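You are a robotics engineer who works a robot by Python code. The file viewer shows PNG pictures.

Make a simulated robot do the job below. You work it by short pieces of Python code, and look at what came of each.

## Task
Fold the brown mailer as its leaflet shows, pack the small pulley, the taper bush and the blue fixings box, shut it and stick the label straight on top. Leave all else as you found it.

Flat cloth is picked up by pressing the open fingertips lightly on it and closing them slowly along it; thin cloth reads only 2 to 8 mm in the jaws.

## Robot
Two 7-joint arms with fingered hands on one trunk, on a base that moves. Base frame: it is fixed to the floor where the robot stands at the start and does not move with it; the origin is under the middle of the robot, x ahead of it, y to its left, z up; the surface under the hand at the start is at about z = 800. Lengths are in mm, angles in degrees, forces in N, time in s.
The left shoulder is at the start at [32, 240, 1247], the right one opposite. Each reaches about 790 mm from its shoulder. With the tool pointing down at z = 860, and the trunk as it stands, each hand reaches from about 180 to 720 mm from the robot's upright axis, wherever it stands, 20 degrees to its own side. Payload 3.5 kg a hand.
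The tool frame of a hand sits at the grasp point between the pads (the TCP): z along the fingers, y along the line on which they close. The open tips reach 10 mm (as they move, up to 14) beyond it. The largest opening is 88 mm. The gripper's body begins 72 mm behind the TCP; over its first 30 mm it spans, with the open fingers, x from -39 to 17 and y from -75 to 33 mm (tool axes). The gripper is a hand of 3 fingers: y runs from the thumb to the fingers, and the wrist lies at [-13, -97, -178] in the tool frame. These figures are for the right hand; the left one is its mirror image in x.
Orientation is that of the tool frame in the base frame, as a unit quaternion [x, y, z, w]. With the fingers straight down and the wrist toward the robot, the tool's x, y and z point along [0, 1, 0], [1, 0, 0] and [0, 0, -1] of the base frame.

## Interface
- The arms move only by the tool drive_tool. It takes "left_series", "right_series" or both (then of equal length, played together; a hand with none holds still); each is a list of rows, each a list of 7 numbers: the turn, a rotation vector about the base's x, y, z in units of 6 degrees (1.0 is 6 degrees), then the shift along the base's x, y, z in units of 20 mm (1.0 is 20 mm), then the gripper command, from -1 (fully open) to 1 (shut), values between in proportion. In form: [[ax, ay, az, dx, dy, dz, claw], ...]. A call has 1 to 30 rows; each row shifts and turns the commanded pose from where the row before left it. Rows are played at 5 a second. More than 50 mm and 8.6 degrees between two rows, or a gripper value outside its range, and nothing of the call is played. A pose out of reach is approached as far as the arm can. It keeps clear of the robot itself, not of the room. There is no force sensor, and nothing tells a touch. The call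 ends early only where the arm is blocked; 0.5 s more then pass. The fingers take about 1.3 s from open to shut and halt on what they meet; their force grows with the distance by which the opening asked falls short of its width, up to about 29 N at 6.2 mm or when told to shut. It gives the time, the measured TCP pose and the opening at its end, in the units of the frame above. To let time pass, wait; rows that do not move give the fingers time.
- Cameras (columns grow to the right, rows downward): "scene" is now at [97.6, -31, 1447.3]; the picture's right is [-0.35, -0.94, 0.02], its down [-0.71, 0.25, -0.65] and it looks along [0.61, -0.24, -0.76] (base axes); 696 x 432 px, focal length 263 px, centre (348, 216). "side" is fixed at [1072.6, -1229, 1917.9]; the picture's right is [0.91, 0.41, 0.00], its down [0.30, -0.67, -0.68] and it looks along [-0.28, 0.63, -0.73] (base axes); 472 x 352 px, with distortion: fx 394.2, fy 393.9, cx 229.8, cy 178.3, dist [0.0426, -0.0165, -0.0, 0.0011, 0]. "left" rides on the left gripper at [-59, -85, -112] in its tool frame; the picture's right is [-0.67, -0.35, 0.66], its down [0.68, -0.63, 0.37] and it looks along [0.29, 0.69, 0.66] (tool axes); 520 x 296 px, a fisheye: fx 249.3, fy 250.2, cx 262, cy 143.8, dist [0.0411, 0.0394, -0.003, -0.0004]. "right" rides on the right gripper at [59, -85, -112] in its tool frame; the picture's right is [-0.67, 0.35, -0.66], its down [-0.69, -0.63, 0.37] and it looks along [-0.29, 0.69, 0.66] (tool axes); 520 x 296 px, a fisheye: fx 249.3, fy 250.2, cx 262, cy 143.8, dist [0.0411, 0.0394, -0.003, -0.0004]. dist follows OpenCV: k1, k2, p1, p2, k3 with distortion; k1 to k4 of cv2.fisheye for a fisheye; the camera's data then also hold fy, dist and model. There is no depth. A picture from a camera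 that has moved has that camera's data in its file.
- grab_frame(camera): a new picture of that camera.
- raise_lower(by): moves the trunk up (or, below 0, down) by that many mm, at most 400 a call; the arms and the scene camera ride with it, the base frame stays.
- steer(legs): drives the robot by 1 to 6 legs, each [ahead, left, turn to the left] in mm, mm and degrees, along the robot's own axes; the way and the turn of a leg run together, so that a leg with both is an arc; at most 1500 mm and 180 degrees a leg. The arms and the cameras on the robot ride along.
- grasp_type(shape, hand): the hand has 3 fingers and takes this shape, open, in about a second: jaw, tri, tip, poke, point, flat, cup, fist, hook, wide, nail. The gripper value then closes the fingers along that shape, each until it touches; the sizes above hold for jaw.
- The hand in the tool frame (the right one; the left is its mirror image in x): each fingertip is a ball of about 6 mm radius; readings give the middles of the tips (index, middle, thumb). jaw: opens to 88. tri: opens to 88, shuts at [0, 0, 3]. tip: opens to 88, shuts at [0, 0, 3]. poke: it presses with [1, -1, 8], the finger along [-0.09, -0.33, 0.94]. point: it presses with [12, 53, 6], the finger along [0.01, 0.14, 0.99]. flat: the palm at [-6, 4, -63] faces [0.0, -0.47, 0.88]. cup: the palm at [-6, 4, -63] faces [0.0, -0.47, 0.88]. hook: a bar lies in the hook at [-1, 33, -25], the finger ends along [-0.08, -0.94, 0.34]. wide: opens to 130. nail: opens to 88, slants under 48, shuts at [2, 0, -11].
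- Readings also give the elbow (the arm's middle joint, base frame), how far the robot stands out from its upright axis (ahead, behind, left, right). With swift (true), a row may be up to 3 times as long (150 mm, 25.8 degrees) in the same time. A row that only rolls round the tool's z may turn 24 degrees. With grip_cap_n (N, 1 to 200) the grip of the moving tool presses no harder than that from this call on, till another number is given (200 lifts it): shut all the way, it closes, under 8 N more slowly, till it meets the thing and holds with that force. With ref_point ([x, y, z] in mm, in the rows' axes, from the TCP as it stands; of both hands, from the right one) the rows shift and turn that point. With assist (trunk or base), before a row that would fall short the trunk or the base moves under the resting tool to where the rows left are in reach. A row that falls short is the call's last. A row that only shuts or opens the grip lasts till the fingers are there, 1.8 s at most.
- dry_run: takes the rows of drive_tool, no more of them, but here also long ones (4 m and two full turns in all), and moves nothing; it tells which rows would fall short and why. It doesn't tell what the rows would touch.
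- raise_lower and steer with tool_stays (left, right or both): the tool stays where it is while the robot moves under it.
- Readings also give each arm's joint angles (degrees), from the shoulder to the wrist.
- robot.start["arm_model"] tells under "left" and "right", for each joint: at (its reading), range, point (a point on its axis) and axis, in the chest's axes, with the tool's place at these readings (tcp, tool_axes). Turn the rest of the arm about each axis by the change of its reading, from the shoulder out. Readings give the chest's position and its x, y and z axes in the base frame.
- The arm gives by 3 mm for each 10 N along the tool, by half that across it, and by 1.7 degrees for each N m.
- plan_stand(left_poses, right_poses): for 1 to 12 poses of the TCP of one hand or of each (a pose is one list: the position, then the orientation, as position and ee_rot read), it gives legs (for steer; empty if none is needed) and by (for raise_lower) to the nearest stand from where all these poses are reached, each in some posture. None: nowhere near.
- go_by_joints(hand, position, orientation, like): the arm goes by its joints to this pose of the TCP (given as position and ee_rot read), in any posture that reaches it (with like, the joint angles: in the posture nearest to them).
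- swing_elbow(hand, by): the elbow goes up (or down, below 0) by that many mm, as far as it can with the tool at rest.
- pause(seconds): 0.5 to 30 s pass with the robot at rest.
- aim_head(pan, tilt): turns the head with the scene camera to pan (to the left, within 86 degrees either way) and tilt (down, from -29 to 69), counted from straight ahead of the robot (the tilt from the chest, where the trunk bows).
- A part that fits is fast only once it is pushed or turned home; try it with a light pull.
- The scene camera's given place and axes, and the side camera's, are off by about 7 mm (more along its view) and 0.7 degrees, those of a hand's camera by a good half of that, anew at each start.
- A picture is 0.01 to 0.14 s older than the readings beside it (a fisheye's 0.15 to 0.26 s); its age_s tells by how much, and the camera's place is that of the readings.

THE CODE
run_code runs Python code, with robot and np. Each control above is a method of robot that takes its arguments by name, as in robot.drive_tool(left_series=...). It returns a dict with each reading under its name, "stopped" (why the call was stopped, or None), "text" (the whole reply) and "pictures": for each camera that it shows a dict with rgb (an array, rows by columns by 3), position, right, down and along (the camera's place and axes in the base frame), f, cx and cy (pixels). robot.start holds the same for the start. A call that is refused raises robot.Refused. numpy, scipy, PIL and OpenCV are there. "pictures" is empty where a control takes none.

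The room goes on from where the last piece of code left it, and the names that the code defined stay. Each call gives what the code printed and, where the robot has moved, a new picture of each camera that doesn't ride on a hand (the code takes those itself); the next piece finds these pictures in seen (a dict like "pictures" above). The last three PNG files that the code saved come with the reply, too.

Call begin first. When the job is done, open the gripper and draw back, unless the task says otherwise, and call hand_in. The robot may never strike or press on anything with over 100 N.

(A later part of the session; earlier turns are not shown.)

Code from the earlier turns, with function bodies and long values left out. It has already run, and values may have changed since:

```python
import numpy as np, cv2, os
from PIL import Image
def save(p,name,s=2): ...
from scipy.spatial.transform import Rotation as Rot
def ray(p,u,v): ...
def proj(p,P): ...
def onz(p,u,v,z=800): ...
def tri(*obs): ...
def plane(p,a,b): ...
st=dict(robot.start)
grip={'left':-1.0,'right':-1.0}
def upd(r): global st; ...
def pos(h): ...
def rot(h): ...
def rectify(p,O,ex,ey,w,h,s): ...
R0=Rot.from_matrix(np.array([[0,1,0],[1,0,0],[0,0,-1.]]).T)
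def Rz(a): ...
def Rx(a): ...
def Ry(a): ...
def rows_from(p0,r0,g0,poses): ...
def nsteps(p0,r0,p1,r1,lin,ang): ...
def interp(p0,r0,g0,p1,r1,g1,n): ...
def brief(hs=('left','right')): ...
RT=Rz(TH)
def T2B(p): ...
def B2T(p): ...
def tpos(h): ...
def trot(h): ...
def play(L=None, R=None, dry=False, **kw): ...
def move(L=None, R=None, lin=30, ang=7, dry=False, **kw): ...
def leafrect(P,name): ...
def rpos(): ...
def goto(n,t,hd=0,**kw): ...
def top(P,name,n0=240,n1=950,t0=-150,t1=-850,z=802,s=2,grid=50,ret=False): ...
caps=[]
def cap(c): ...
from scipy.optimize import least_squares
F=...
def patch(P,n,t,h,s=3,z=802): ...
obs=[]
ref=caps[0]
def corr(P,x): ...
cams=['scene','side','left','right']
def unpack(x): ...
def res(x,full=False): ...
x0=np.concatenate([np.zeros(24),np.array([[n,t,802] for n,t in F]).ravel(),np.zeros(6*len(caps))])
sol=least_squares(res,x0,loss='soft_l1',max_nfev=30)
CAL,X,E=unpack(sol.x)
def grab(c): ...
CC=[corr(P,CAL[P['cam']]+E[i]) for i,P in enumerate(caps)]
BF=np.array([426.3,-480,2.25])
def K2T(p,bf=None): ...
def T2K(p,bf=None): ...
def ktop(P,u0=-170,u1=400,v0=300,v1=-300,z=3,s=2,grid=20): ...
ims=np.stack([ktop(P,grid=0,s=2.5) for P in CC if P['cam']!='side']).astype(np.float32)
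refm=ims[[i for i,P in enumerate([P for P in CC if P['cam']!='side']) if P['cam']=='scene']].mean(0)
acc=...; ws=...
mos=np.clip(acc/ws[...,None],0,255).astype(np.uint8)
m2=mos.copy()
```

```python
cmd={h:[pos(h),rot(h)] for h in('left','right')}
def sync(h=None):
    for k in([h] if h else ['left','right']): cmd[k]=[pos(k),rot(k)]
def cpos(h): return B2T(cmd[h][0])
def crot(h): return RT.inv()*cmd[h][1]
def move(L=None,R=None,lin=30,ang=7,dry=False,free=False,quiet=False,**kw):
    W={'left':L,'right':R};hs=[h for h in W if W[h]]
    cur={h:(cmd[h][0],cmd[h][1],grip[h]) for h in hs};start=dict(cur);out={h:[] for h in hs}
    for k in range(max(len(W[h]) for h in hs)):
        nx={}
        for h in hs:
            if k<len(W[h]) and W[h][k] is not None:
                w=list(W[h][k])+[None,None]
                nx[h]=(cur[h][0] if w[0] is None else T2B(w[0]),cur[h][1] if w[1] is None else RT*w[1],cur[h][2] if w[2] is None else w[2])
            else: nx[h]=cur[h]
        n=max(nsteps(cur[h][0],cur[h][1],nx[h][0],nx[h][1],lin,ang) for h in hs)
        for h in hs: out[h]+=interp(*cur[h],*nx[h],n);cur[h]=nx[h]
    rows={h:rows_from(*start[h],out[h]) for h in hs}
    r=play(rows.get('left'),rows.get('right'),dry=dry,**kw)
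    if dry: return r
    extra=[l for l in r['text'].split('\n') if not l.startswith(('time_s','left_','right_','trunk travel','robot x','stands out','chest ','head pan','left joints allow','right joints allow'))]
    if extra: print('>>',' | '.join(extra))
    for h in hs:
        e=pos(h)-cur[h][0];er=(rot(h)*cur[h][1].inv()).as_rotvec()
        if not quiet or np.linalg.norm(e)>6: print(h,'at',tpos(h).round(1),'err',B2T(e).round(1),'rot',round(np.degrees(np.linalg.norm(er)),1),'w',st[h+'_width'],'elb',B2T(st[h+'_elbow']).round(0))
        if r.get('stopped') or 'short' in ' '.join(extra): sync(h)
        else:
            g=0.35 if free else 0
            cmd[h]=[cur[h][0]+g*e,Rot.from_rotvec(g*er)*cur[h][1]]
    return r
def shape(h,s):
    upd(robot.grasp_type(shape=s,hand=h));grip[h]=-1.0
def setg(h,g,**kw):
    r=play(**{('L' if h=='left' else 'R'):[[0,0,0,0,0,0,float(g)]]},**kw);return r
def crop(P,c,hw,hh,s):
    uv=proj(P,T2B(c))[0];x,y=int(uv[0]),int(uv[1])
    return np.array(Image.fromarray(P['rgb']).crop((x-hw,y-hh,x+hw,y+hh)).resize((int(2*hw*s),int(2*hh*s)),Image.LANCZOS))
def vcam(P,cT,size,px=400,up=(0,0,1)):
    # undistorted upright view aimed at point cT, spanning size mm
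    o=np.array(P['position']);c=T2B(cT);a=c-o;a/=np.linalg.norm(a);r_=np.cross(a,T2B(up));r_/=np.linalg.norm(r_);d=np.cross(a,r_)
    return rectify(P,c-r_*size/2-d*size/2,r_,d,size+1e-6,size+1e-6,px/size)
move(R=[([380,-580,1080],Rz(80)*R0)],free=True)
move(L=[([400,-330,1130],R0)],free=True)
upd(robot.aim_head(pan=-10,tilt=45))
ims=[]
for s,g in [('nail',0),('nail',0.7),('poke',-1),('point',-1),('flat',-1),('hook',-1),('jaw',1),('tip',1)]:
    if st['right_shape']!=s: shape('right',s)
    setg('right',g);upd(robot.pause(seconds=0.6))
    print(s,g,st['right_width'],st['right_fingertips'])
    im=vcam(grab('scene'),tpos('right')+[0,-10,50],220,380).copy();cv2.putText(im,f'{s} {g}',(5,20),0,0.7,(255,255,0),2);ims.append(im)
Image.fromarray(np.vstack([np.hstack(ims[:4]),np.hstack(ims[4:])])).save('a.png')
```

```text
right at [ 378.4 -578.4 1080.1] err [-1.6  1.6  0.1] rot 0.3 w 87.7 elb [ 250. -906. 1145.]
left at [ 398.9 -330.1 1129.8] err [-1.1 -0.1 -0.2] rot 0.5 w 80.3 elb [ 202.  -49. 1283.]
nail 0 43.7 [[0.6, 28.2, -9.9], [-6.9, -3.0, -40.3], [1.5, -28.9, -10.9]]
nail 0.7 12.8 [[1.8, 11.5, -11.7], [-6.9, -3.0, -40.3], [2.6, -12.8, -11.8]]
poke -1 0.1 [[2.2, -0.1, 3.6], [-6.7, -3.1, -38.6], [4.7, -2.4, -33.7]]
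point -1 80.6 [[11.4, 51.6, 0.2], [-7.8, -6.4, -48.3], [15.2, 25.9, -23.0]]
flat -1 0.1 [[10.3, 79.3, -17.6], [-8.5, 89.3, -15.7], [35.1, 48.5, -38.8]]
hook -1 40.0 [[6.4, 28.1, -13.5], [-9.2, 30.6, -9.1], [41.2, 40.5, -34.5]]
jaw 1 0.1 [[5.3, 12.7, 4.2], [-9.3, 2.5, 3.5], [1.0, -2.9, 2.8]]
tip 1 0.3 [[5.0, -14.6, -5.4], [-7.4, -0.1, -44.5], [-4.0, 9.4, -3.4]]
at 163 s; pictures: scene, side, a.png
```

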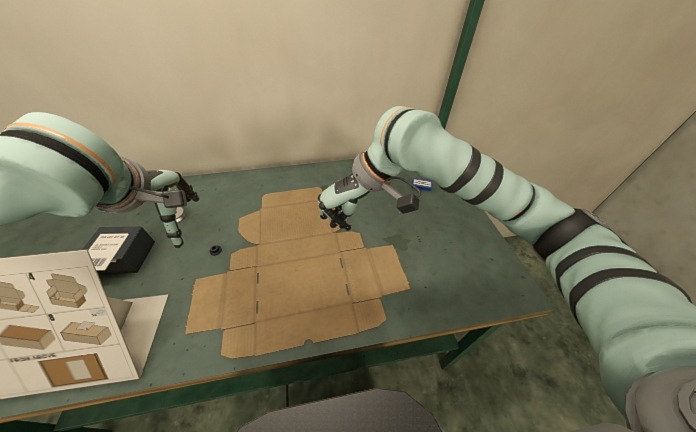

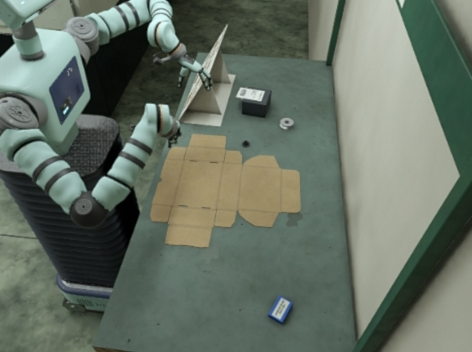

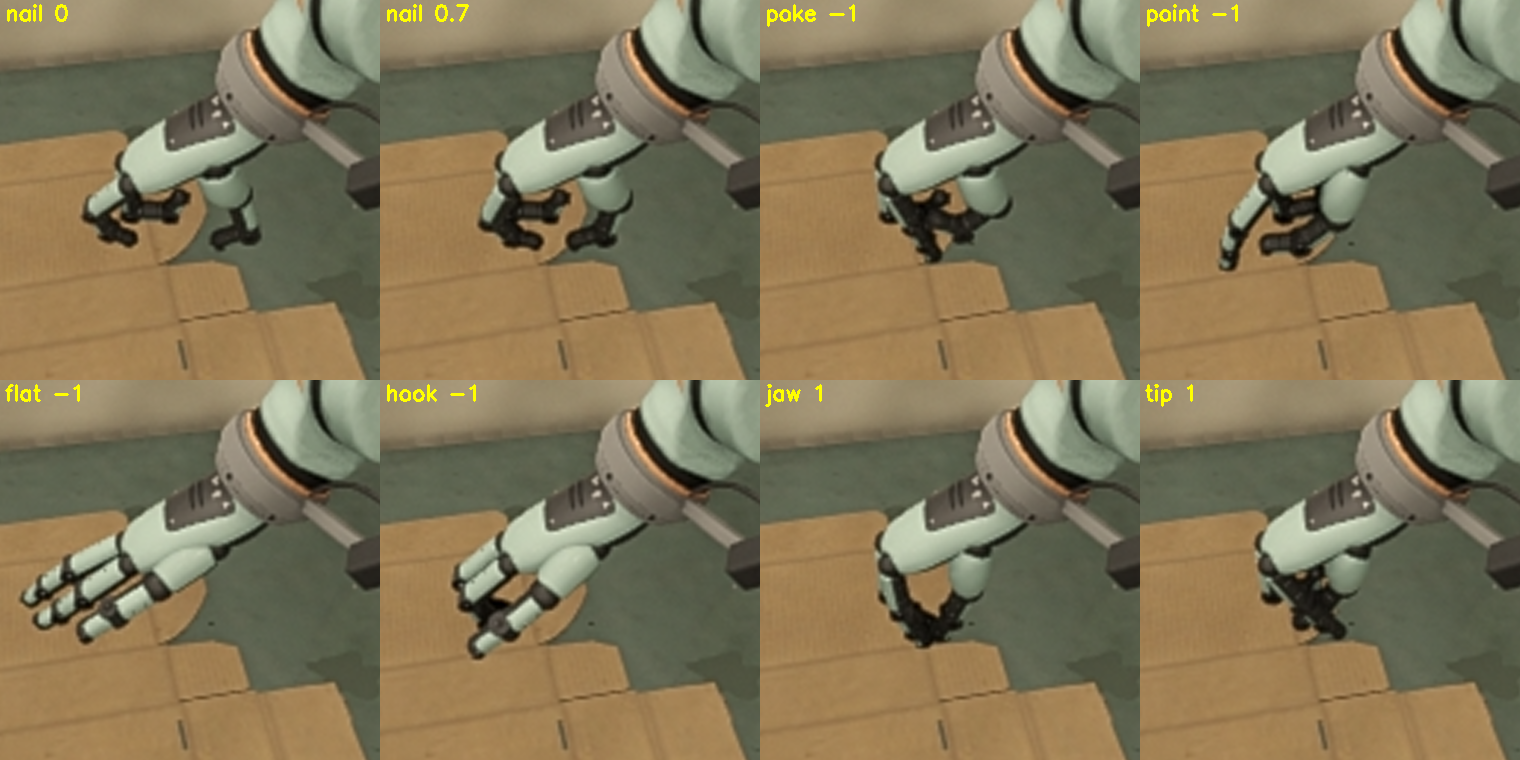

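```python
setg('right',-1);shape('right','nail');setg('right',0.0);upd(robot.pause(seconds=0.6))
move(R=[([430,-560,1000],Rz(10)*R0)],free=True)
move(L=[([440,-420,1030],Rz(-60)*R0)],free=True)
move(L=[([440,-460,1010],Rz(-60)*Ry(-20)*R0)],free=True)
upd(robot.pause(seconds=0.6))
print(st['right_fingertips'])
Pl=grab('left');Pr=grab('right')
c=tpos('right')+[0,0,15]
Image.fromarray(np.hstack([vcam(Pl,c,130,700),vcam(Pr,c,130,700)])).save('a.png')
```

```text
right at [ 429.  -558.1  999.6] err [-1.   1.9 -0.4] rot 0.3 w 44.4 elb [ 253. -855. 1099.]
left at [ 437.9 -418.9 1029. ] err [-2.1  1.1 -1. ] rot 0.5 w 80.3 elb [ 230.  -95. 1176.]
left at [ 439.1 -459.9 1010.8] err [-0.9  0.1  0.8] rot 0.4 w 80.3 elb [ 196.  -95. 1111.]
[[-0.7, 28.1, -10.0], [-7.3, -3.1, -40.5], [-0.4, -29.8, -11.6]]
at 185 s; pictures: scene, side, a.png
```

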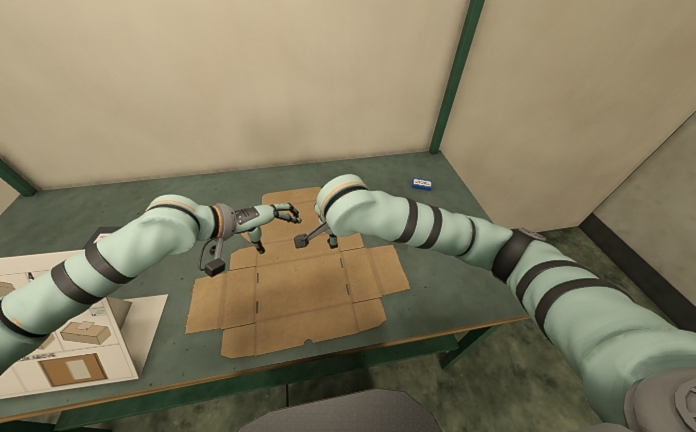

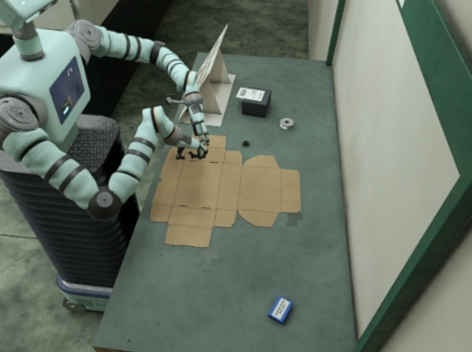

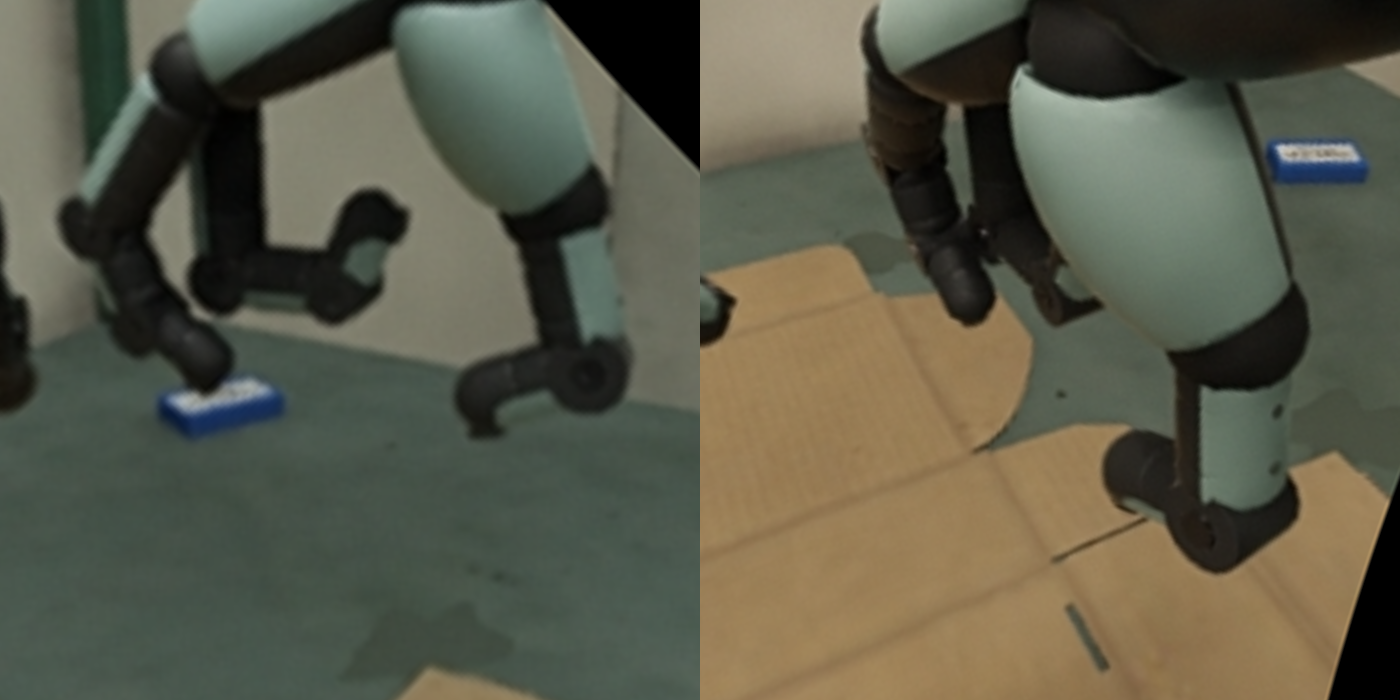

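```python
def H(R=None,t=(0,0,0)):
    M=np.eye(4);M[:3,3]=t
    if R is not None: M[:3,:3]=R.as_matrix()
    return M
def hinge(pt,ax,a):
    R=Rot.from_rotvec(np.radians(a)*np.array(ax,float));pt=np.array(pt,float);return H(R,pt-R.apply(pt))
# name: parent, hinge point, axis, polygon (flat coords)
PAN={'floor':(None,None,None,[(-79,-123),(79,-123),(79,123),(-79,123)]),
 'F':('floor',(-79,0,1.5),(0,1,0),[(-79,-120),(-155,-120),(-155,-11),(-145,0),(-155,11),(-155,120),(-79,120)]),
 'B':('floor',(79,0,1.5),(0,-1,0),[(79,-120),(156,-120),(156,120),(79,120)]),
 'lid':('B',(156,0,1.5),(0,-1,0),[(156,-111.5),(310,-111.5),(310,111.5),(156,111.5)]),
 'tuck':('lid',(310,0,1.5),(0,-1,0),[(310,-107),(362,-107),(375,-101),(381,-88),(381,88),(375,101),(362,107),(310,107)])}
for s,n in((1,'L'),(-1,'R')):
    m=lambda pts:[(u,s*v) for u,v in pts]
    PAN['eF'+n]=('F',(0,120*s,1.5),(s,0,0),m([(-82,120),(-82,190),(-86,194),(-138,194),(-150,170),(-153,120)]))
    PAN['eB'+n]=('B',(0,120*s,1.5),(s,0,0),m([(82,120),(82,190),(86,194),(138,194),(150,170),(153,120)]))
    PAN['o'+n]=('floor',(0,123*s,1.5),(s,0,0),m([(-80,123),(-80,200),(80,200),(80,123)]))
    PAN['s'+n]=('o'+n,(0,200*s,1.5),(s,0,0),m([(-76,200),(-76,206.5),(76,206.5),(76,200)]))
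    PAN['i'+n]=('s'+n,(0,206.5*s,1.5),(s,0,0),m([(-76,206.5),(-73,281),(-56,281),(-55,284),(-29,284),(-28,281),(28,281),(29,284),(55,284),(56,281),(73,281),(76,206.5)]))
    PAN['w'+n]=('lid',(0,111.5*s,1.5),(s,0,0),m([(158,111.5),(160,122),(166,134),(180,149),(200,164),(223,179.5),(279,179.5),(303,111.5)]))
ANG={k:0. for k in PAN if k!='floor'}
def frames(ang=None):
    a=dict(ANG);a.update(ang or {});Tm={'floor':np.eye(4)}
    for k,(par,pt,ax,_) in PAN.items():
        if par: Tm[k]=Tm[par]@hinge(pt,ax,a[k])
    return Tm
def ppt(k,p,ang=None,bf=None):
    p=np.atleast_2d(np.array(p,float));M=frames(ang)[k];q=K2T(p@M[:3,:3].T+M[:3,3],bf);return q[0] if len(q)==1 else q
def polys(ang=None,bf=None):
    Tm=frames(ang);return {k:K2T(np.c_[np.array(PAN[k][3],float),np.full(len(PAN[k][3]),1.5)]@Tm[k][:3,:3].T+Tm[k][:3,3],bf) for k in PAN}
def vpin(P,cT,size,px=600,aspect=1.0,up=(0,0,1)):
    # virtual pinhole view at P's position aimed at cT
    o=np.array(P['position']);c=T2B(cT);a=c-o;D=np.linalg.norm(a);a/=D;r_=np.cross(a,T2B(up));r_/=np.linalg.norm(r_);d=np.cross(a,r_)
    s=px/size;hh=int(px*aspect)
    xs,ys=np.meshgrid((np.arange(px)-px/2)/s,(np.arange(hh)-hh/2)/s)
    uv=proj(P,c+xs.reshape(-1,1)*r_+ys.reshape(-1,1)*d).astype(np.float32)
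    im=cv2.remap(P['rgb'],uv[:,0].reshape(xs.shape),uv[:,1].reshape(xs.shape),cv2.INTER_CUBIC)
    return dict(rgb=im,position=o,right=r_,down=d,along=a,f=D*s,cx=px/2,cy=hh/2)
def overlay(V,ang=None,bf=None,keys=None,tips=True):
    im=V['rgb'].copy()
    for k,p in polys(ang,bf).items():
        if keys and k not in keys: continue
        q=np.concatenate([np.linspace(p[i],p[(i+1)%len(p)],max(2,int(np.linalg.norm(p[i]-p[(i+1)%len(p)])/5))) for i in range(len(p))])
        q=T2B(q);q=q[(q-V['position'])@V['along']>10]
        for x,y in proj(V,q):
            if 0<=x<im.shape[1] and 0<=y<im.shape[0]: cv2.circle(im,(int(round(x)),int(round(y))),1,(0,255,255),-1)
    return im
def tips(h): return tpos(h)+trot(h).apply(np.array(st[h+'_fingertips']))
VW={}
def look(cs=('scene','side'),c=None,size=600,px=750,aspect=0.8,ov=True,name='a.png',keys=None):
    c=K2T([30,0,50]) if c is None else c;ims=[]
    for i,cam in enumerate(cs):
        P=grab(cam);VW[cam+'0']=P;V=vpin(P,c,size[i] if isinstance(size,(list,tuple)) else size,px,aspect);VW[cam]=V
        ims.append(overlay(V,keys=keys) if ov else V['rgb'])
    if len(ims)==4: out=np.vstack([np.hstack(ims[:2]),np.hstack(ims[2:])])
    else: out=np.hstack(ims)
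    Image.fromarray(out).save(name)
move(L=[([430,-370,1000],Rz(-35)*R0)],R=[([430,-600,1000],Rz(35)*R0)],free=True)
shape('right','jaw')
upd(robot.aim_head(pan=0,tilt=55))
pl=K2T([0,100,40]);pr=K2T([0,-100,40])
move(L=[(pl,Rz(-35)*R0,-0.3)],R=[(pr,Rz(35)*R0,-0.3)],free=True)
for z in (16,13,11,9):
    move(L=[(K2T([0,100,z]),)],R=[(K2T([0,-100,z]),)],lin=10)
    print(z,tips('left')[:,2],tips('right')[:,2])
look()
```

```text
left at [ 427.3 -369.7  999.1] err [-2.7  0.3 -0.9] rot 0.3 w 80.3 elb [ 194.  -68. 1152.]
right at [ 428.4 -600.9 1000.8] err [-1.6 -0.9  0.8] rot 0.3 w 44.4 elb [ 227. -916. 1112.]
left at [ 423.6 -382.7  839.1] err [ 1.2 -2.6 -0.9] rot 0.4 w 57.6 elb [ 165. -104. 1065.]
right at [ 426.5 -578.5  840.6] err [-3.7  1.5  0.6] rot 0.3 w 58.1 elb [ 185. -881. 1037.]
left at [ 423.2 -379.4  815.8] err [ 0.8  0.6 -0.2] rot 0.2 w 57.5 elb [ 159. -107. 1055.]
right at [ 429.1 -580.8  815.1] err [-1.1 -0.9 -0.9] rot 0.2 w 58.1 elb [ 184. -874. 1026.]
16 [812.41 812.96 812.17] [812.06 811.92 811.66]
left at [ 422.8 -379.9  813.7] err [0.4 0.2 0.7] rot 0.2 w 57.5 elb [ 159. -107. 1055.]
right at [ 430.  -580.9  813.6] err [-0.2 -1.   0.6] rot 0.2 w 58.2 elb [ 182. -871. 1030.]
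13 [810.37 811.21 810.02] [810.56 810.42 810.16]
left at [ 422.4 -380.1  812.3] err [ 0.  -0.1  1.3] rot 0.3 w 58.0 elb [ 157. -108. 1055.]
right at [ 430.  -580.8  813.7] err [-0.3 -0.9  2.7] rot 0.2 w 58.3 elb [ 182. -871. 1030.]
11 [809.   809.66 808.58] [810.74 810.61 810.66]
left at [ 422.5 -380.2  812.1] err [ 0.1 -0.1  3.1] rot 0.4 w 58.0 elb [ 156. -108. 1054.]
right at [ 429.8 -581.1  813.7] err [-0.4 -1.2  4.7] rot 0.4 w 58.3 elb [ 180. -870. 1031.]
9 [808.95 809.55 808.24] [810.84 810.75 810.55]
at 197 s; pictures: scene, side, a.png
```

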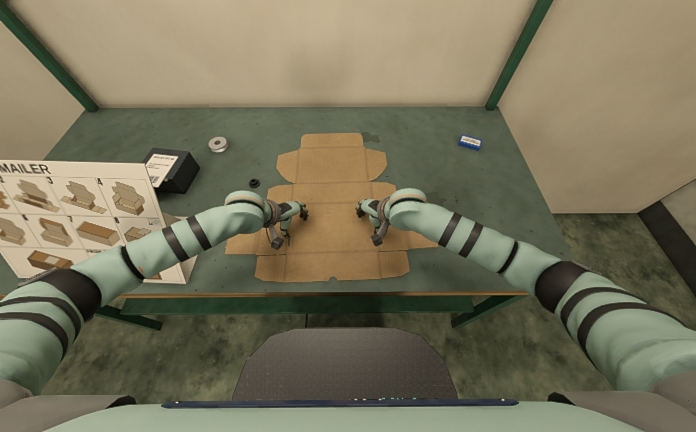

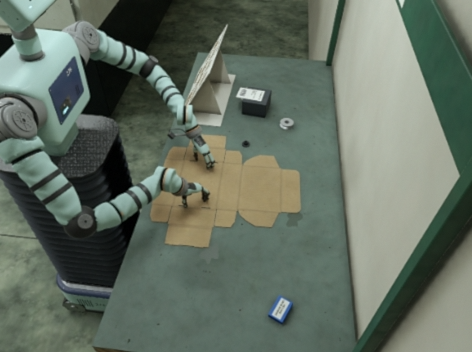

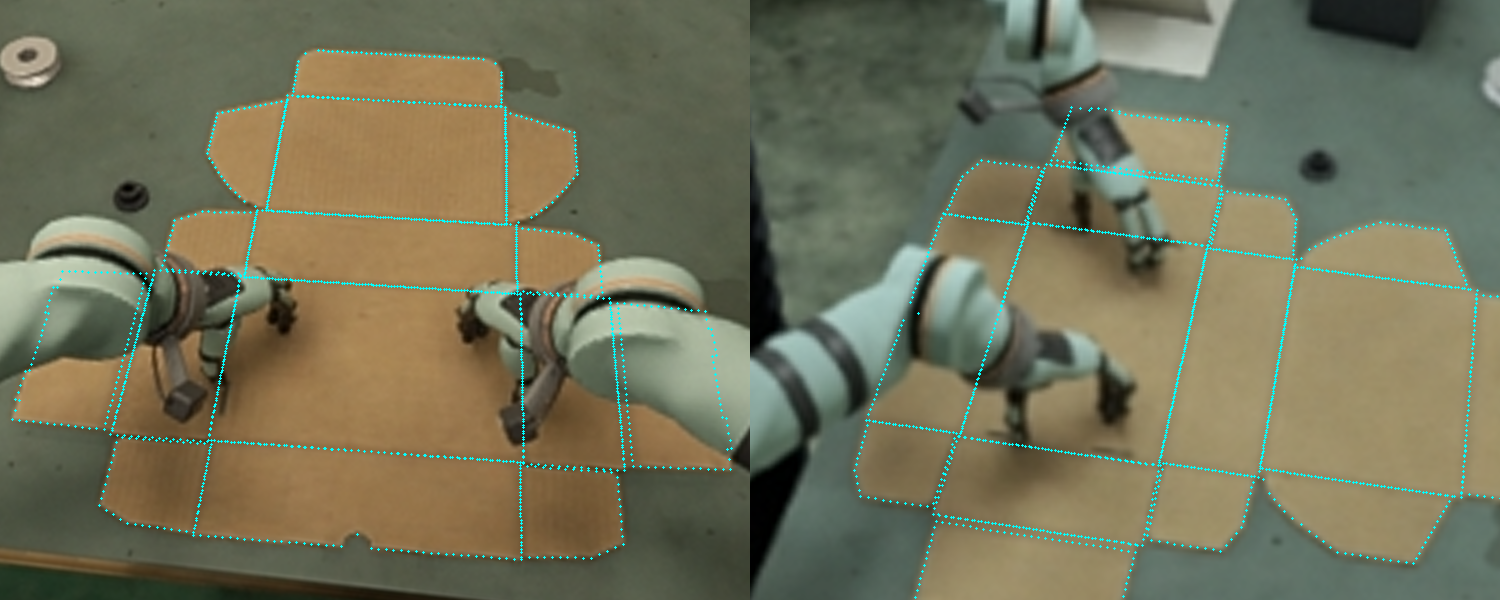

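```python
move(L=[(K2T([0,100,10.3]),)],R=[(K2T([0,-100,11.3]),)],quiet=True)
NB=np.array([372,-630,0.])
move(L=[(K2T([0,100,10.3],NB),Rz(-37.25)*R0)],R=[(K2T([0,-100,11.3],NB),Rz(32.75)*R0)],lin=10)
BF=NB.copy()
move(L=[(K2T([0,100,60]),)],R=[(K2T([0,-100,60]),)],lin=15,quiet=True)
look(size=700)
```

```text
left at [ 371.4 -529.7  813.1] err [-0.6  0.3  2.8] rot 0.5 w 54.1 elb [ 162. -209. 1003.]
right at [ 373.2 -728.2  813. ] err [1.2 1.8 1.7] rot 0.4 w 56.1 elb [ 101. -987. 1075.]
at 203 s; pictures: scene, side, a.png
```

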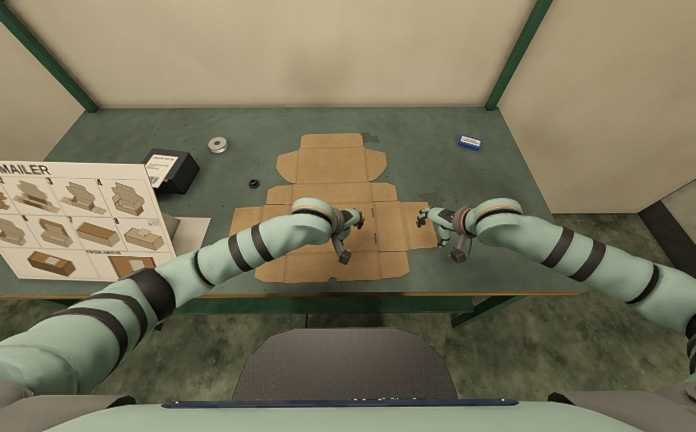

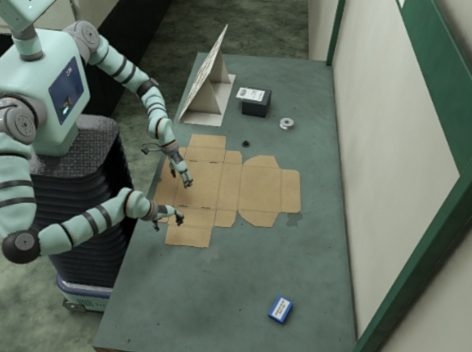

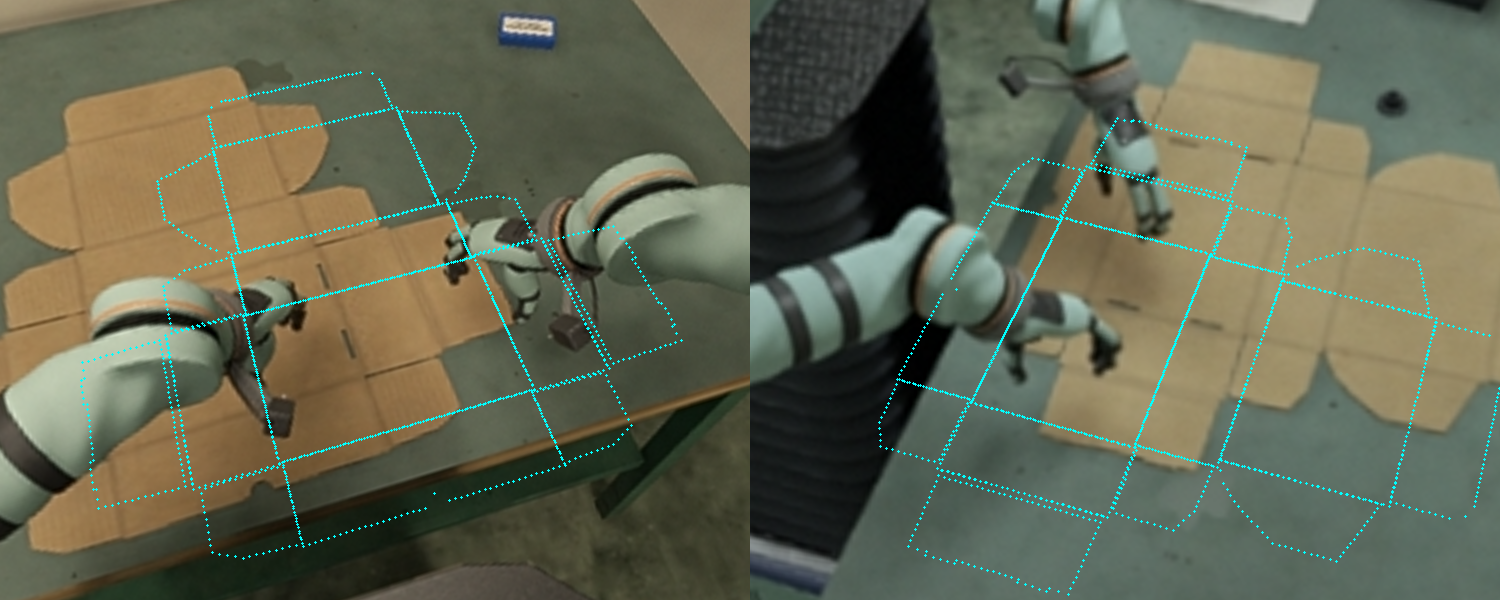

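```python
BF=np.array([426.3,-480,2.25])
move(L=[([360,-400,950],Rz(-35)*R0)],R=[([360,-800,950],Rz(20)*R0)],free=True)
mosg=mos[...,0].astype(np.float32)
def locate(P,feats=((42,116.5),(-42,116.5),(42,-116.5),(-42,-116.5)),h=22,srch=15,thr=0.8,verbose=True):
    # match flat features of the mosaic in picture P; returns the new blank frame
    A=[];B=[]
    for (u,v) in feats:
        y,x=int(round((400-u)*2.5)),int(round((300-v)*2.5));k=int(h*2.5)
        a=cv2.GaussianBlur(mosg[max(0,y-k):y+k,max(0,x-k):x+k],(0,0),2)
        b=cv2.GaussianBlur(ktop(P,u-h-srch,u+h+srch,v+h+srch,v-h-srch,s=2.5,grid=0)[...,0].astype(np.float32),(0,0),2)
        m=cv2.matchTemplate(b,a,cv2.TM_CCOEFF_NORMED);_,mx,_,lc=cv2.minMaxLoc(m)
        d=np.array([srch-lc[1]/2.5,srch-lc[0]/2.5])
        if verbose: print((u,v),round(mx,2),d)
        if mx>thr: A.append((u,v));B.append(np.array((u,v))+d)
    if len(A)<2: return None
    A=np.array(A,float);B=np.array(B);a=A-A.mean(0);b=B-B.mean(0)
    th=np.arctan2((a[:,0]*b[:,1]-a[:,1]*b[:,0]).sum(),(a*b).sum())
    t=B.mean(0)-Rz(np.degrees(th)).apply([*A.mean(0),0])[:2]
    o=K2T([t[0],t[1],0]);return np.array([o[0],o[1],BF[2]+np.degrees(th)])
print(locate(grab('scene'),[(42,-116.5),(-42,-116.5),(280,179),(280,-179),(73,-275),(-140,-185)]))
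```

```text
left at [ 359.7 -399.1  950.7] err [-0.3  0.9  0.7] rot 0.4 w 54.8 elb [ 149.  -86. 1073.]
right at [ 363.1 -798.6  951.6] err [3.1 1.4 1.6] rot 0.3 w 55.5 elb [   78. -1049.  1180.]
(42, -116.5) 0.97 [-0.6 -0.6]
(-42, -116.5) 0.96 [-0.2 -0.2]
(280, 179) 1.0 [ 0.2 -0.2]
(280, -179) 1.0 [-0.2 -0.6]
(73, -275) 1.0 [-0.2 -1. ]
(-140, -185) 1.0 [-0.2 -0.2]
[ 426.19 -480.42    2.21]
at 205 s; pictures: scene, side
```

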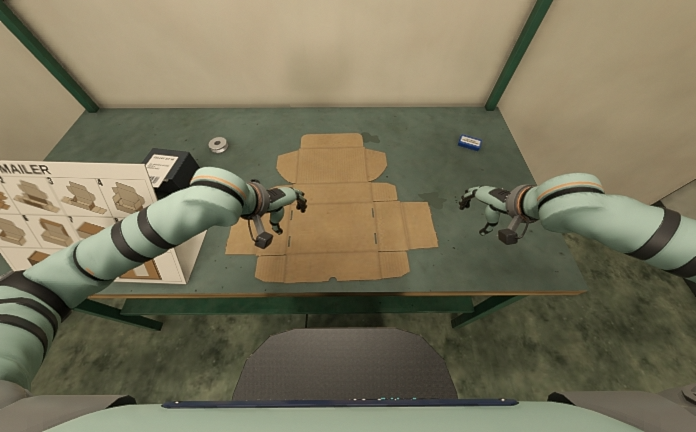

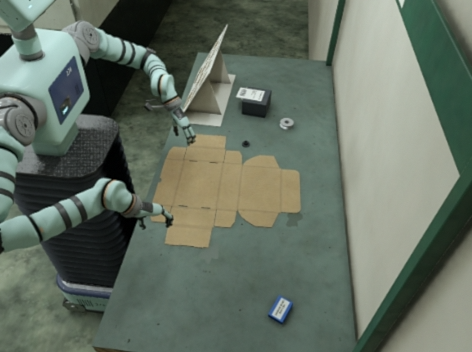

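```python
BF=np.array([426.2,-480.4,2.22])
shape('left','flat');shape('right','flat');upd(robot.pause(seconds=0.5))
print(st['left_fingertips'],st['right_fingertips'])
def at(p,R,off,g=None): return (np.array(p,float)-R.apply(off),R,g)
def mir(h,p): return np.array([-p[0],p[1],p[2]]) if h=='left' else np.array(p,float)
FM=[-8.5,89.3,-15.7]
RL=Rz(-20)*Ry(0)*R0;RR=Rz(20)*Ry(0)*R0
for z in (50,14,8,5):
    move(L=[at(K2T([40,80,z]),RL,mir('left',FM))],R=[at(K2T([40,-80,z]),RR,FM)],lin=25 if z>20 else 10)
    print(z,tips('left')[:,2],tips('right')[:,2])
move(L=[at(K2T([40,80-25,5]),RL,mir('left',FM))],R=[at(K2T([40,-80-25,5]),RR,FM)],lin=6)
print(locate(grab('scene'),[(280,179),(280,-179),(370,100),(-145,0)],srch=30))
```

```text
[[-10.3, 80.5, -20.4], [9.8, 89.1, -16.5], [-33.8, 48.2, -38.3]] [[9.1, 80.0, -21.0], [-8.7, 88.6, -15.6], [33.7, 48.2, -39.8]]
left at [ 374.3 -375.4  833.9] err [-2.   0.9 -0.4] rot 0.5 w 0.0 elb [ 103. -114. 1023.]
right at [ 380.8 -582.2  834.1] err [-1.6 -0.8 -0.2] rot 0.2 w 80.6 elb [ 156. -878. 1016.]
50 [853.79 849.74 872.02] [854.89 849.45 873.8 ]
left at [ 375.  -374.8  797.4] err [-1.3  1.5 -0.9] rot 0.5 w 0.0 elb [ 101. -119. 1011.]
right at [ 382.9 -582.7  797.8] err [ 0.5 -1.4 -0.5] rot 0.3 w 80.6 elb [ 150. -872. 1008.]
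14 [817.29 813.24 835.52] [818.54 813.06 837.52]
left at [ 375.  -376.7  792.3] err [-1.3 -0.3  0. ] rot 0.4 w 0.0 elb [  95. -122. 1012.]
right at [ 383.  -582.   790.2] err [ 0.6 -0.7 -2.1] rot 0.2 w 80.6 elb [ 149. -870. 1007.]
8 [812.28 808.27 830.43] [811.14 807.   830.02]
left at [ 376.  -376.6  789.9] err [-0.2 -0.2  0.6] rot 0.2 w 0.0 elb [  96. -121. 1010.]
right at [ 382.  -582.2  789.4] err [-0.4 -0.9  0.1] rot 0.3 w 80.6 elb [ 149. -870. 1009.]
5 [810.34 807.58 828.3 ] [810.76 807.31 829.42]
left at [ 376.8 -400.2  791. ] err [-0.4  1.1  1.7] rot 0.1 w 0.0 elb [ 101. -141.  999.]
right at [ 382.7 -608.2  788.2] err [-0.7 -1.8 -1.1] rot 0.5 w 80.6 elb [ 143. -891. 1013.]
(280, 179) 1.0 [-0.4 -2.8]
(280, -179) 1.0 [ 0.4 -3.2]
(370, 100) 1.0 [ 0.4 -2.8]
(-145, 0) 0.99 [ 0.4 -4.8]
[ 426.64 -484.44    2.41]
at 214 s; pictures: scene, side
```

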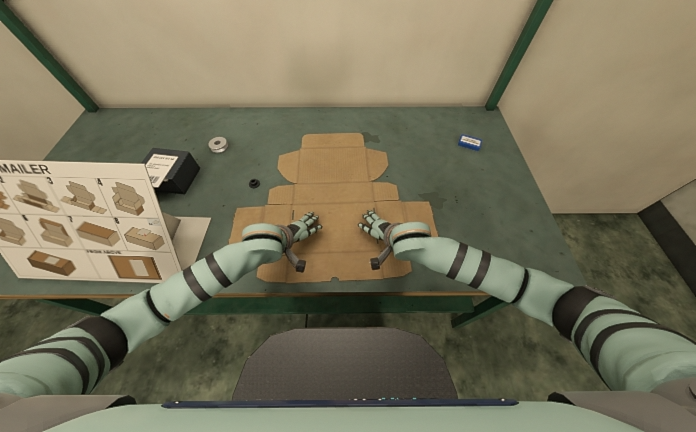

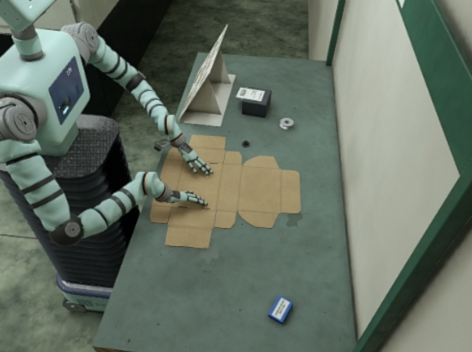

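```python
print(st['left_fingertips'],st['right_fingertips'])
B0=BF.copy()
move(L=[at(K2T([40,80-25,0]),RL,mir('left',FM))],R=[at(K2T([40,-80-25,0]),RR,FM)],lin=6)
print(st['left_fingertips'],st['right_fingertips'])
move(L=[at(K2T([40,80-55,0]),RL,mir('left',FM))],R=[at(K2T([40,-80-55,0]),RR,FM)],lin=6)
print(st['left_fingertips'],st['right_fingertips'])
print(locate(grab('scene'),[(280,179),(280,-179),(370,100),(-145,0)],srch=40))
```

```text
[[-10.3, 80.5, -20.4], [8.7, 88.2, -16.8], [-33.8, 48.2, -38.3]] [[9.1, 80.0, -21.0], [-9.5, 90.7, -17.6], [33.7, 48.2, -39.8]]
left at [ 375.2 -399.5  786.2] err [-2.1  1.9  1.9] rot 0.6 w 0.0 elb [ 101. -140.  999.]
right at [ 382.7 -606.7  787.5] err [-0.7 -0.4  3.2] rot 0.9 w 80.6 elb [ 143. -891. 1012.]
[[-10.3, 80.5, -20.4], [8.7, 91.0, -18.5], [-33.8, 48.2, -38.3]] [[9.1, 80.0, -21.0], [-9.3, 90.9, -18.1], [33.7, 48.2, -39.8]]
left at [ 378.9 -429.1  788.5] err [0.5 2.2 4.2] rot 0.9 w 0.0 elb [ 110. -161.  991.]
right at [ 385.  -635.2  787.3] err [0.4 1.1 3. ] rot 1.5 w 80.6 elb [ 136. -916. 1026.]
[[-10.3, 80.5, -20.4], [9.2, 89.1, -16.4], [-33.8, 48.2, -38.3]] [[9.1, 80.0, -21.0], [-8.1, 90.3, -16.4], [33.7, 48.2, -39.8]]
(280, 179) 1.0 [  0.  -21.6]
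(280, -179) 1.0 [ -0.4 -22. ]
(370, 100) 1.0 [  0.  -21.6]
(-145, 0) 0.98 [ -0.4 -22. ]
[ 426.85 -502.2     2.22]
at 216 s; pictures: scene, side
```

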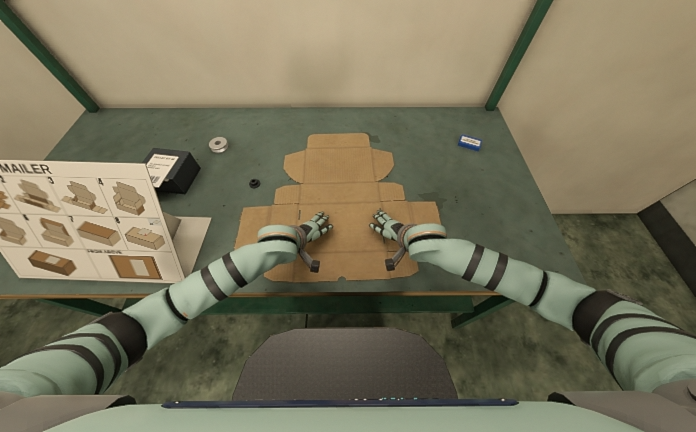

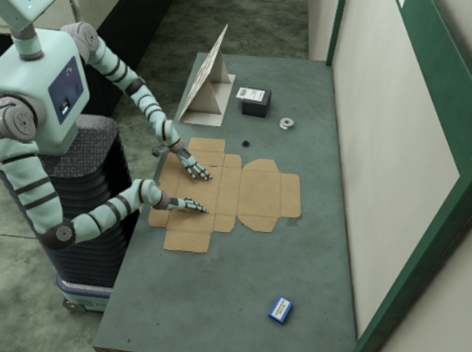

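```python
BF=np.array([426.85,-502.2,2.22])
def drag(dn,dt,dth=0,pl=(60,110),pr=(60,-70),z=0):
    global BF
    a=K2T([*pl,0]);b=K2T([*pr,0]);up=np.array([0,0,1.])
    move(L=[(cpos('left')+up*25,),at(a+up*25,RL,mir('left',FM))],R=[(cpos('right')+up*25,),at(b+up*25,RR,FM)],quiet=True)
    N=BF+[dn,dt,dth];a2=K2T([*pl,0],N);b2=K2T([*pr,0],N)
    move(L=[at(a+up*z,RL,mir('left',FM)),at(a2+up*z,RL,mir('left',FM)),at(a2+up*20,RL,mir('left',FM))],R=[at(b+up*z,RR,FM),at(b2+up*z,RR,FM),at(b2+up*20,RR,FM)],lin=7,quiet=True)
    BF=BF+0.7*np.array([dn,dt,dth])
    n=locate(grab('scene'),[(280,179),(280,-179),(370,100),(370,-100)],srch=40,verbose=False);print(n)
    if n is not None: BF=n
drag(-30,-80,-2)
```

```text
[ 413.14 -529.44    2.22]
at 223 s; pictures: scene, side
```

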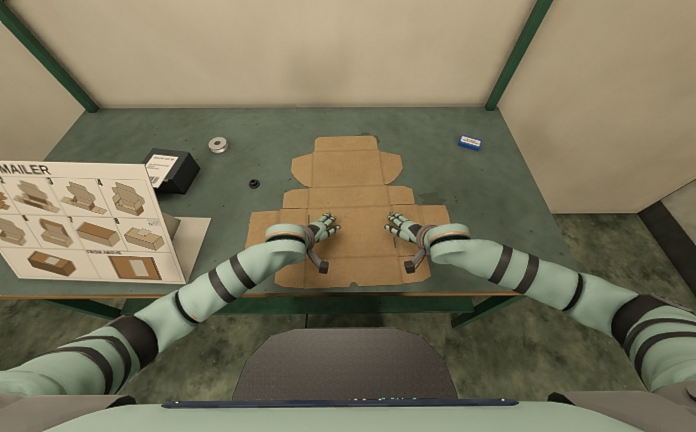

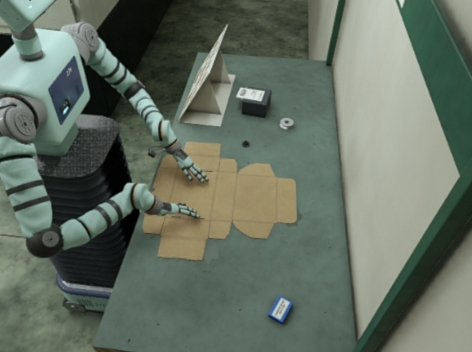

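```python
up=np.array([0,0,1.])
move(L=[(cpos('left')+up*50,)],R=[(cpos('right')+up*50,)],quiet=True,free=True)
shape('left','poke');shape('right','poke');upd(robot.pause(seconds=0.5))
print(st['left_fingertips'],st['right_fingertips'])
PK=[2.2,-0.1,3.0]
def both(a,b,**kw): return move(L=[at(p,RL,mir('left',PK)) for p in a],R=[at(p,RR,PK) for p in b],**kw)
RL=Rz(0)*R0;RR=Rz(0)*R0
both([K2T([92,208,40])],[K2T([92,-255,40])],free=True)
both([K2T([92,208,12])],[K2T([92,-255,12])],free=True)
both([K2T([92,208,5])],[K2T([92,-255,5])],lin=8)
print(tips('left')[0],tips('right')[0])
N=BF+[-15,-30,0]
both([K2T([81.5,199.5,5]),K2T([81.5,199.5,5],N)],[K2T([80,-255,5]),K2T([80,-255,5],N)],lin=7)
BF=N
print(BF,locate(grab('scene'),[(280,179),(280,-179),(370,100),(370,-100)],srch=40,verbose=False))
```

```text
[[-2.2, -1.4, 2.0], [8.0, -2.1, -40.2], [-4.8, -2.9, -35.6]] [[1.6, -1.0, 1.9], [-7.9, -2.4, -38.9], [6.5, -3.2, -34.2]]
left at [ 496.2 -315.5  841.2] err [-0.9  0.3 -1.8] rot 0.3 w 0.0 elb [ 154. -149. 1023.]
right at [ 515.4 -782.4  843. ] err [0.4 0.5 0. ] rot 0.4 w 0.1 elb [ 180. -944. 1086.]
left at [ 497.2 -315.4  814.6] err [ 0.   0.4 -0.4] rot 0.1 w 0.0 elb [ 152. -153. 1019.]
right at [ 515.  -783.2  812.7] err [-0.1 -0.3 -2.3] rot 0.3 w 0.1 elb [ 177. -935. 1073.]
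left at [ 495.6 -315.3  809.2] err [-1.5  0.5  1.2] rot 0.3 w 0.0 elb [ 152. -158. 1016.]
right at [ 514.6 -781.2  808.9] err [-0.4  1.6  0.9] rot 0.4 w 0.1 elb [ 176. -934. 1069.]
[ 496.44 -317.49  806.61] [ 513.63 -779.63  807.  ]
left at [ 471.5 -354.6  808.8] err [-0.4  0.1  0.8] rot 0.2 w 0.0 elb [ 140. -176. 1002.]
right at [ 488.6 -815.1  808.9] err [ 0.5 -1.7  0.9] rot 0.4 w 0.1 elb [ 148. -960. 1075.]
[ 398.14 -559.44    2.22] [ 397.62 -556.2     2.6 ]
at 231 s; pictures: scene, side
```

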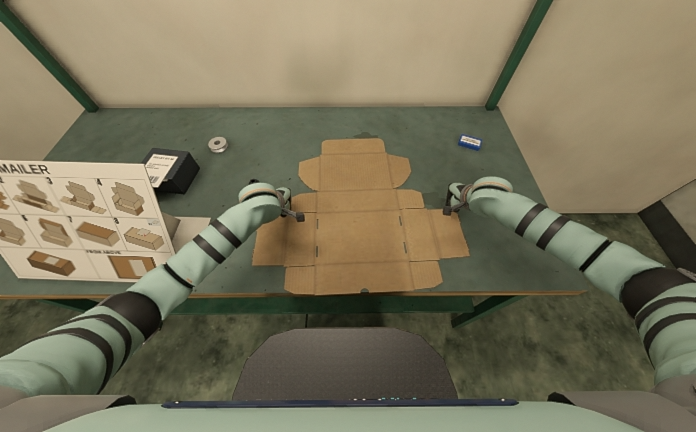

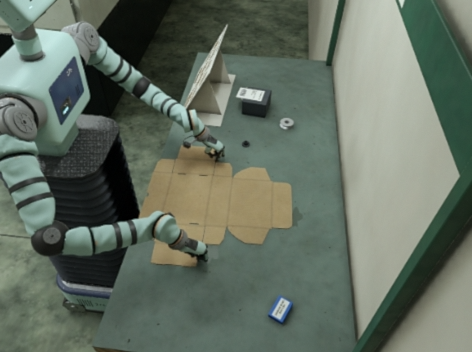

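```python
N=np.array([372,-628,-0.3])
both([K2T([81.5,199.5,5],N)],[K2T([80,-255,5],N)],lin=7)
both([K2T([88,206,6],N),K2T([90,208,120],N)],[K2T([87,-255,6],N),K2T([90,-255,120],N)],lin=15,free=True)
BF=N
upd(robot.steer(legs=[[-120,-105,0]]));sync();print(rpos())
upd(robot.aim_head(pan=0,tilt=52))
n=locate(grab('scene'),[(280,179),(280,-179),(370,100),(370,-100),(42,116.5),(-42,116.5),(42,-116.5),(-42,-116.5)],srch=20);print(n);BF=n
look(size=700)
```

```text
left at [ 454.5 -426.9  809.6] err [-0.1 -0.2  1.6] rot 0.2 w 0.0 elb [ 141. -220.  990.]
right at [ 450.9 -887.2  809.4] err [ 0.1 -1.6  1.4] rot 0.2 w 0.1 elb [  111. -1006.  1106.]
left at [ 463.2 -419.5  921.2] err [ 0.  -1.2 -1.8] rot 0.2 w 0.0 elb [ 165. -223.  998.]
right at [ 461.1 -889.8  922.9] err [ 0.3 -4.1 -0.1] rot 0.2 w 0.1 elb [  117. -1033.  1174.]
[-157.14 -627.52    0.2 ]
(280, 179) 1.0 [-0.4  6. ]
(280, -179) 0.99 [1.6 5.2]
(370, 100) 1.0 [0.  6.4]
(370, -100) 0.99 [0.4 5.6]
(42, 116.5) 0.36 [17.2 18. ]
(-42, 116.5) 0.89 [-1.6  3.2]
(42, -116.5) 0.94 [-0.4  4. ]
(-42, -116.5) 0.95 [0.  3.6]
[ 371.87 -624.16    0.03]
at 240 s; pictures: scene, side, a.png
```

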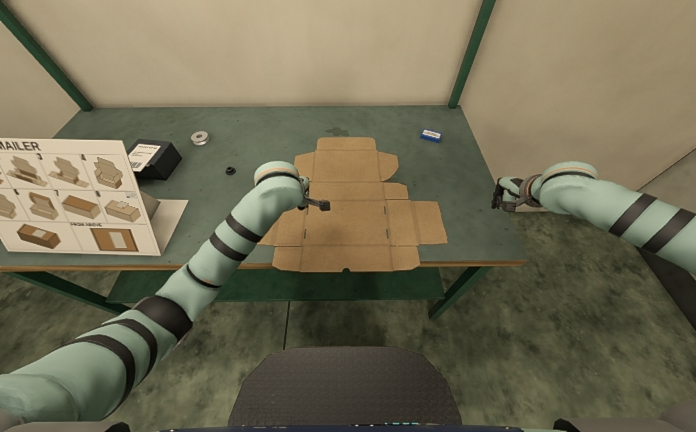

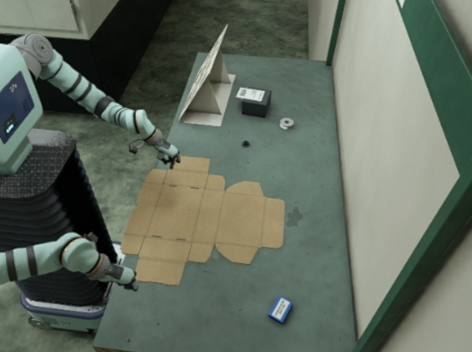

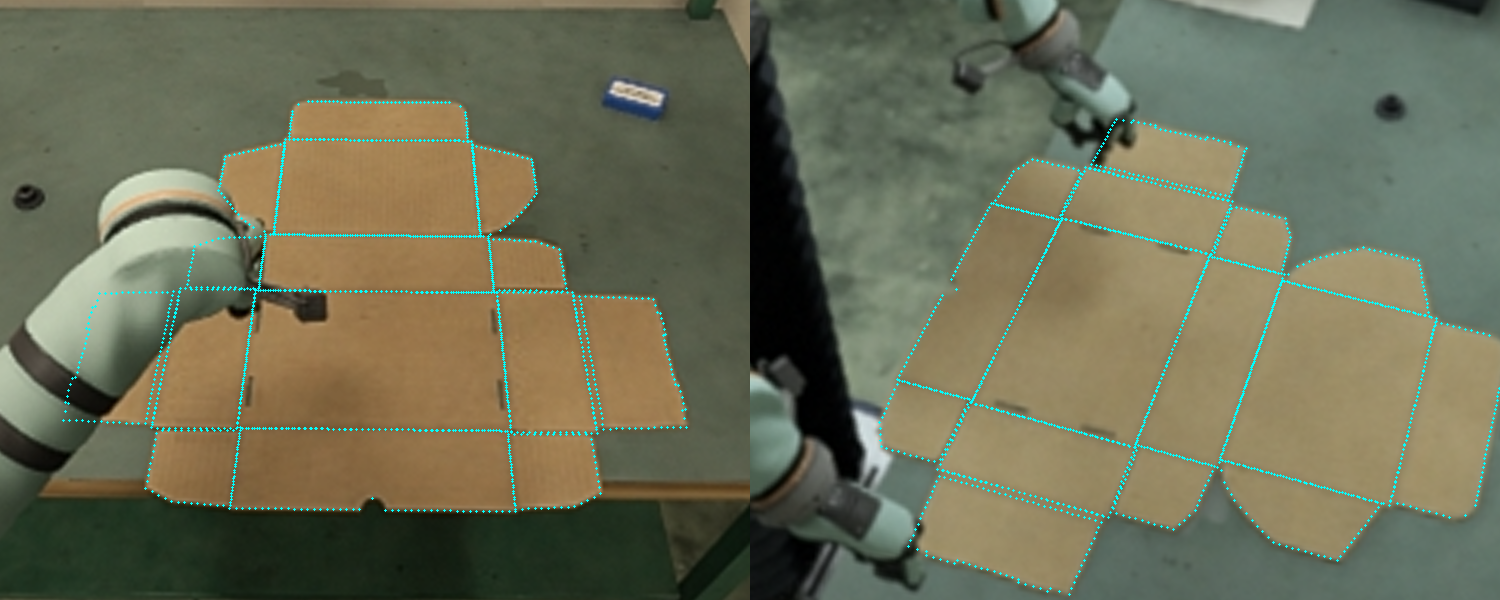

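```python
def RK(): return Rz(BF[2])
shape('right','jaw');shape('left','flat')
RH=Rz(75)*R0
move(R=[(K2T([10,-200,120]),Rz(40)*R0,0.0),(K2T([10,-50,100]),RH,0.0),(K2T([10,-50,30]),RH,0.0)],L=[at(K2T([-80,90,120]),R0,mir('left',FM)),at(K2T([-180,60,60]),R0,mir('left',FM)),at(K2T([-180,45,-20]),R0,mir('left',FM))],free=True)
move(R=[(K2T([10,-50,10.5]),)],L=[at(K2T([-146,45,-20]),R0,mir('left',FM))],lin=8)
def fpt(th,r,off,v):
    t=np.radians(th);return K2T([-79-r*np.cos(t)-off*np.sin(t),v,1.5+r*np.sin(t)-off*np.cos(t)])
move(L=[at(fpt(th,66,8,45),R0,mir('left',FM)) for th in range(0,46,5)],lin=8)
ANG['F']=45
look(c=K2T([-50,0,30]),size=450)
```

```text
left at [ 104.1 -585.9  761.7] err [ 1.5  1.9 -2.6] rot 0.3 w 0.0 elb [-109. -313.  953.]
right at [ 380.2 -670.6  830. ] err [-1.7  3.6  0. ] rot 0.4 w 43.5 elb [ 134. -920. 1089.]
left at [ 136.6 -586.8  763.3] err [ 0.   0.9 -1. ] rot 0.3 w 0.0 elb [ -87. -317.  956.]
right at [ 382.6 -672.   813.3] err [0.7 2.2 2.8] rot 0.2 w 43.5 elb [ 128. -903. 1081.]
left at [ 150.8 -585.   824.8] err [-0.5  2.7 -2. ] rot 0.7 w 0.0 elb [ -87. -330.  953.]
at 251 s; pictures: scene, side, a.png
```

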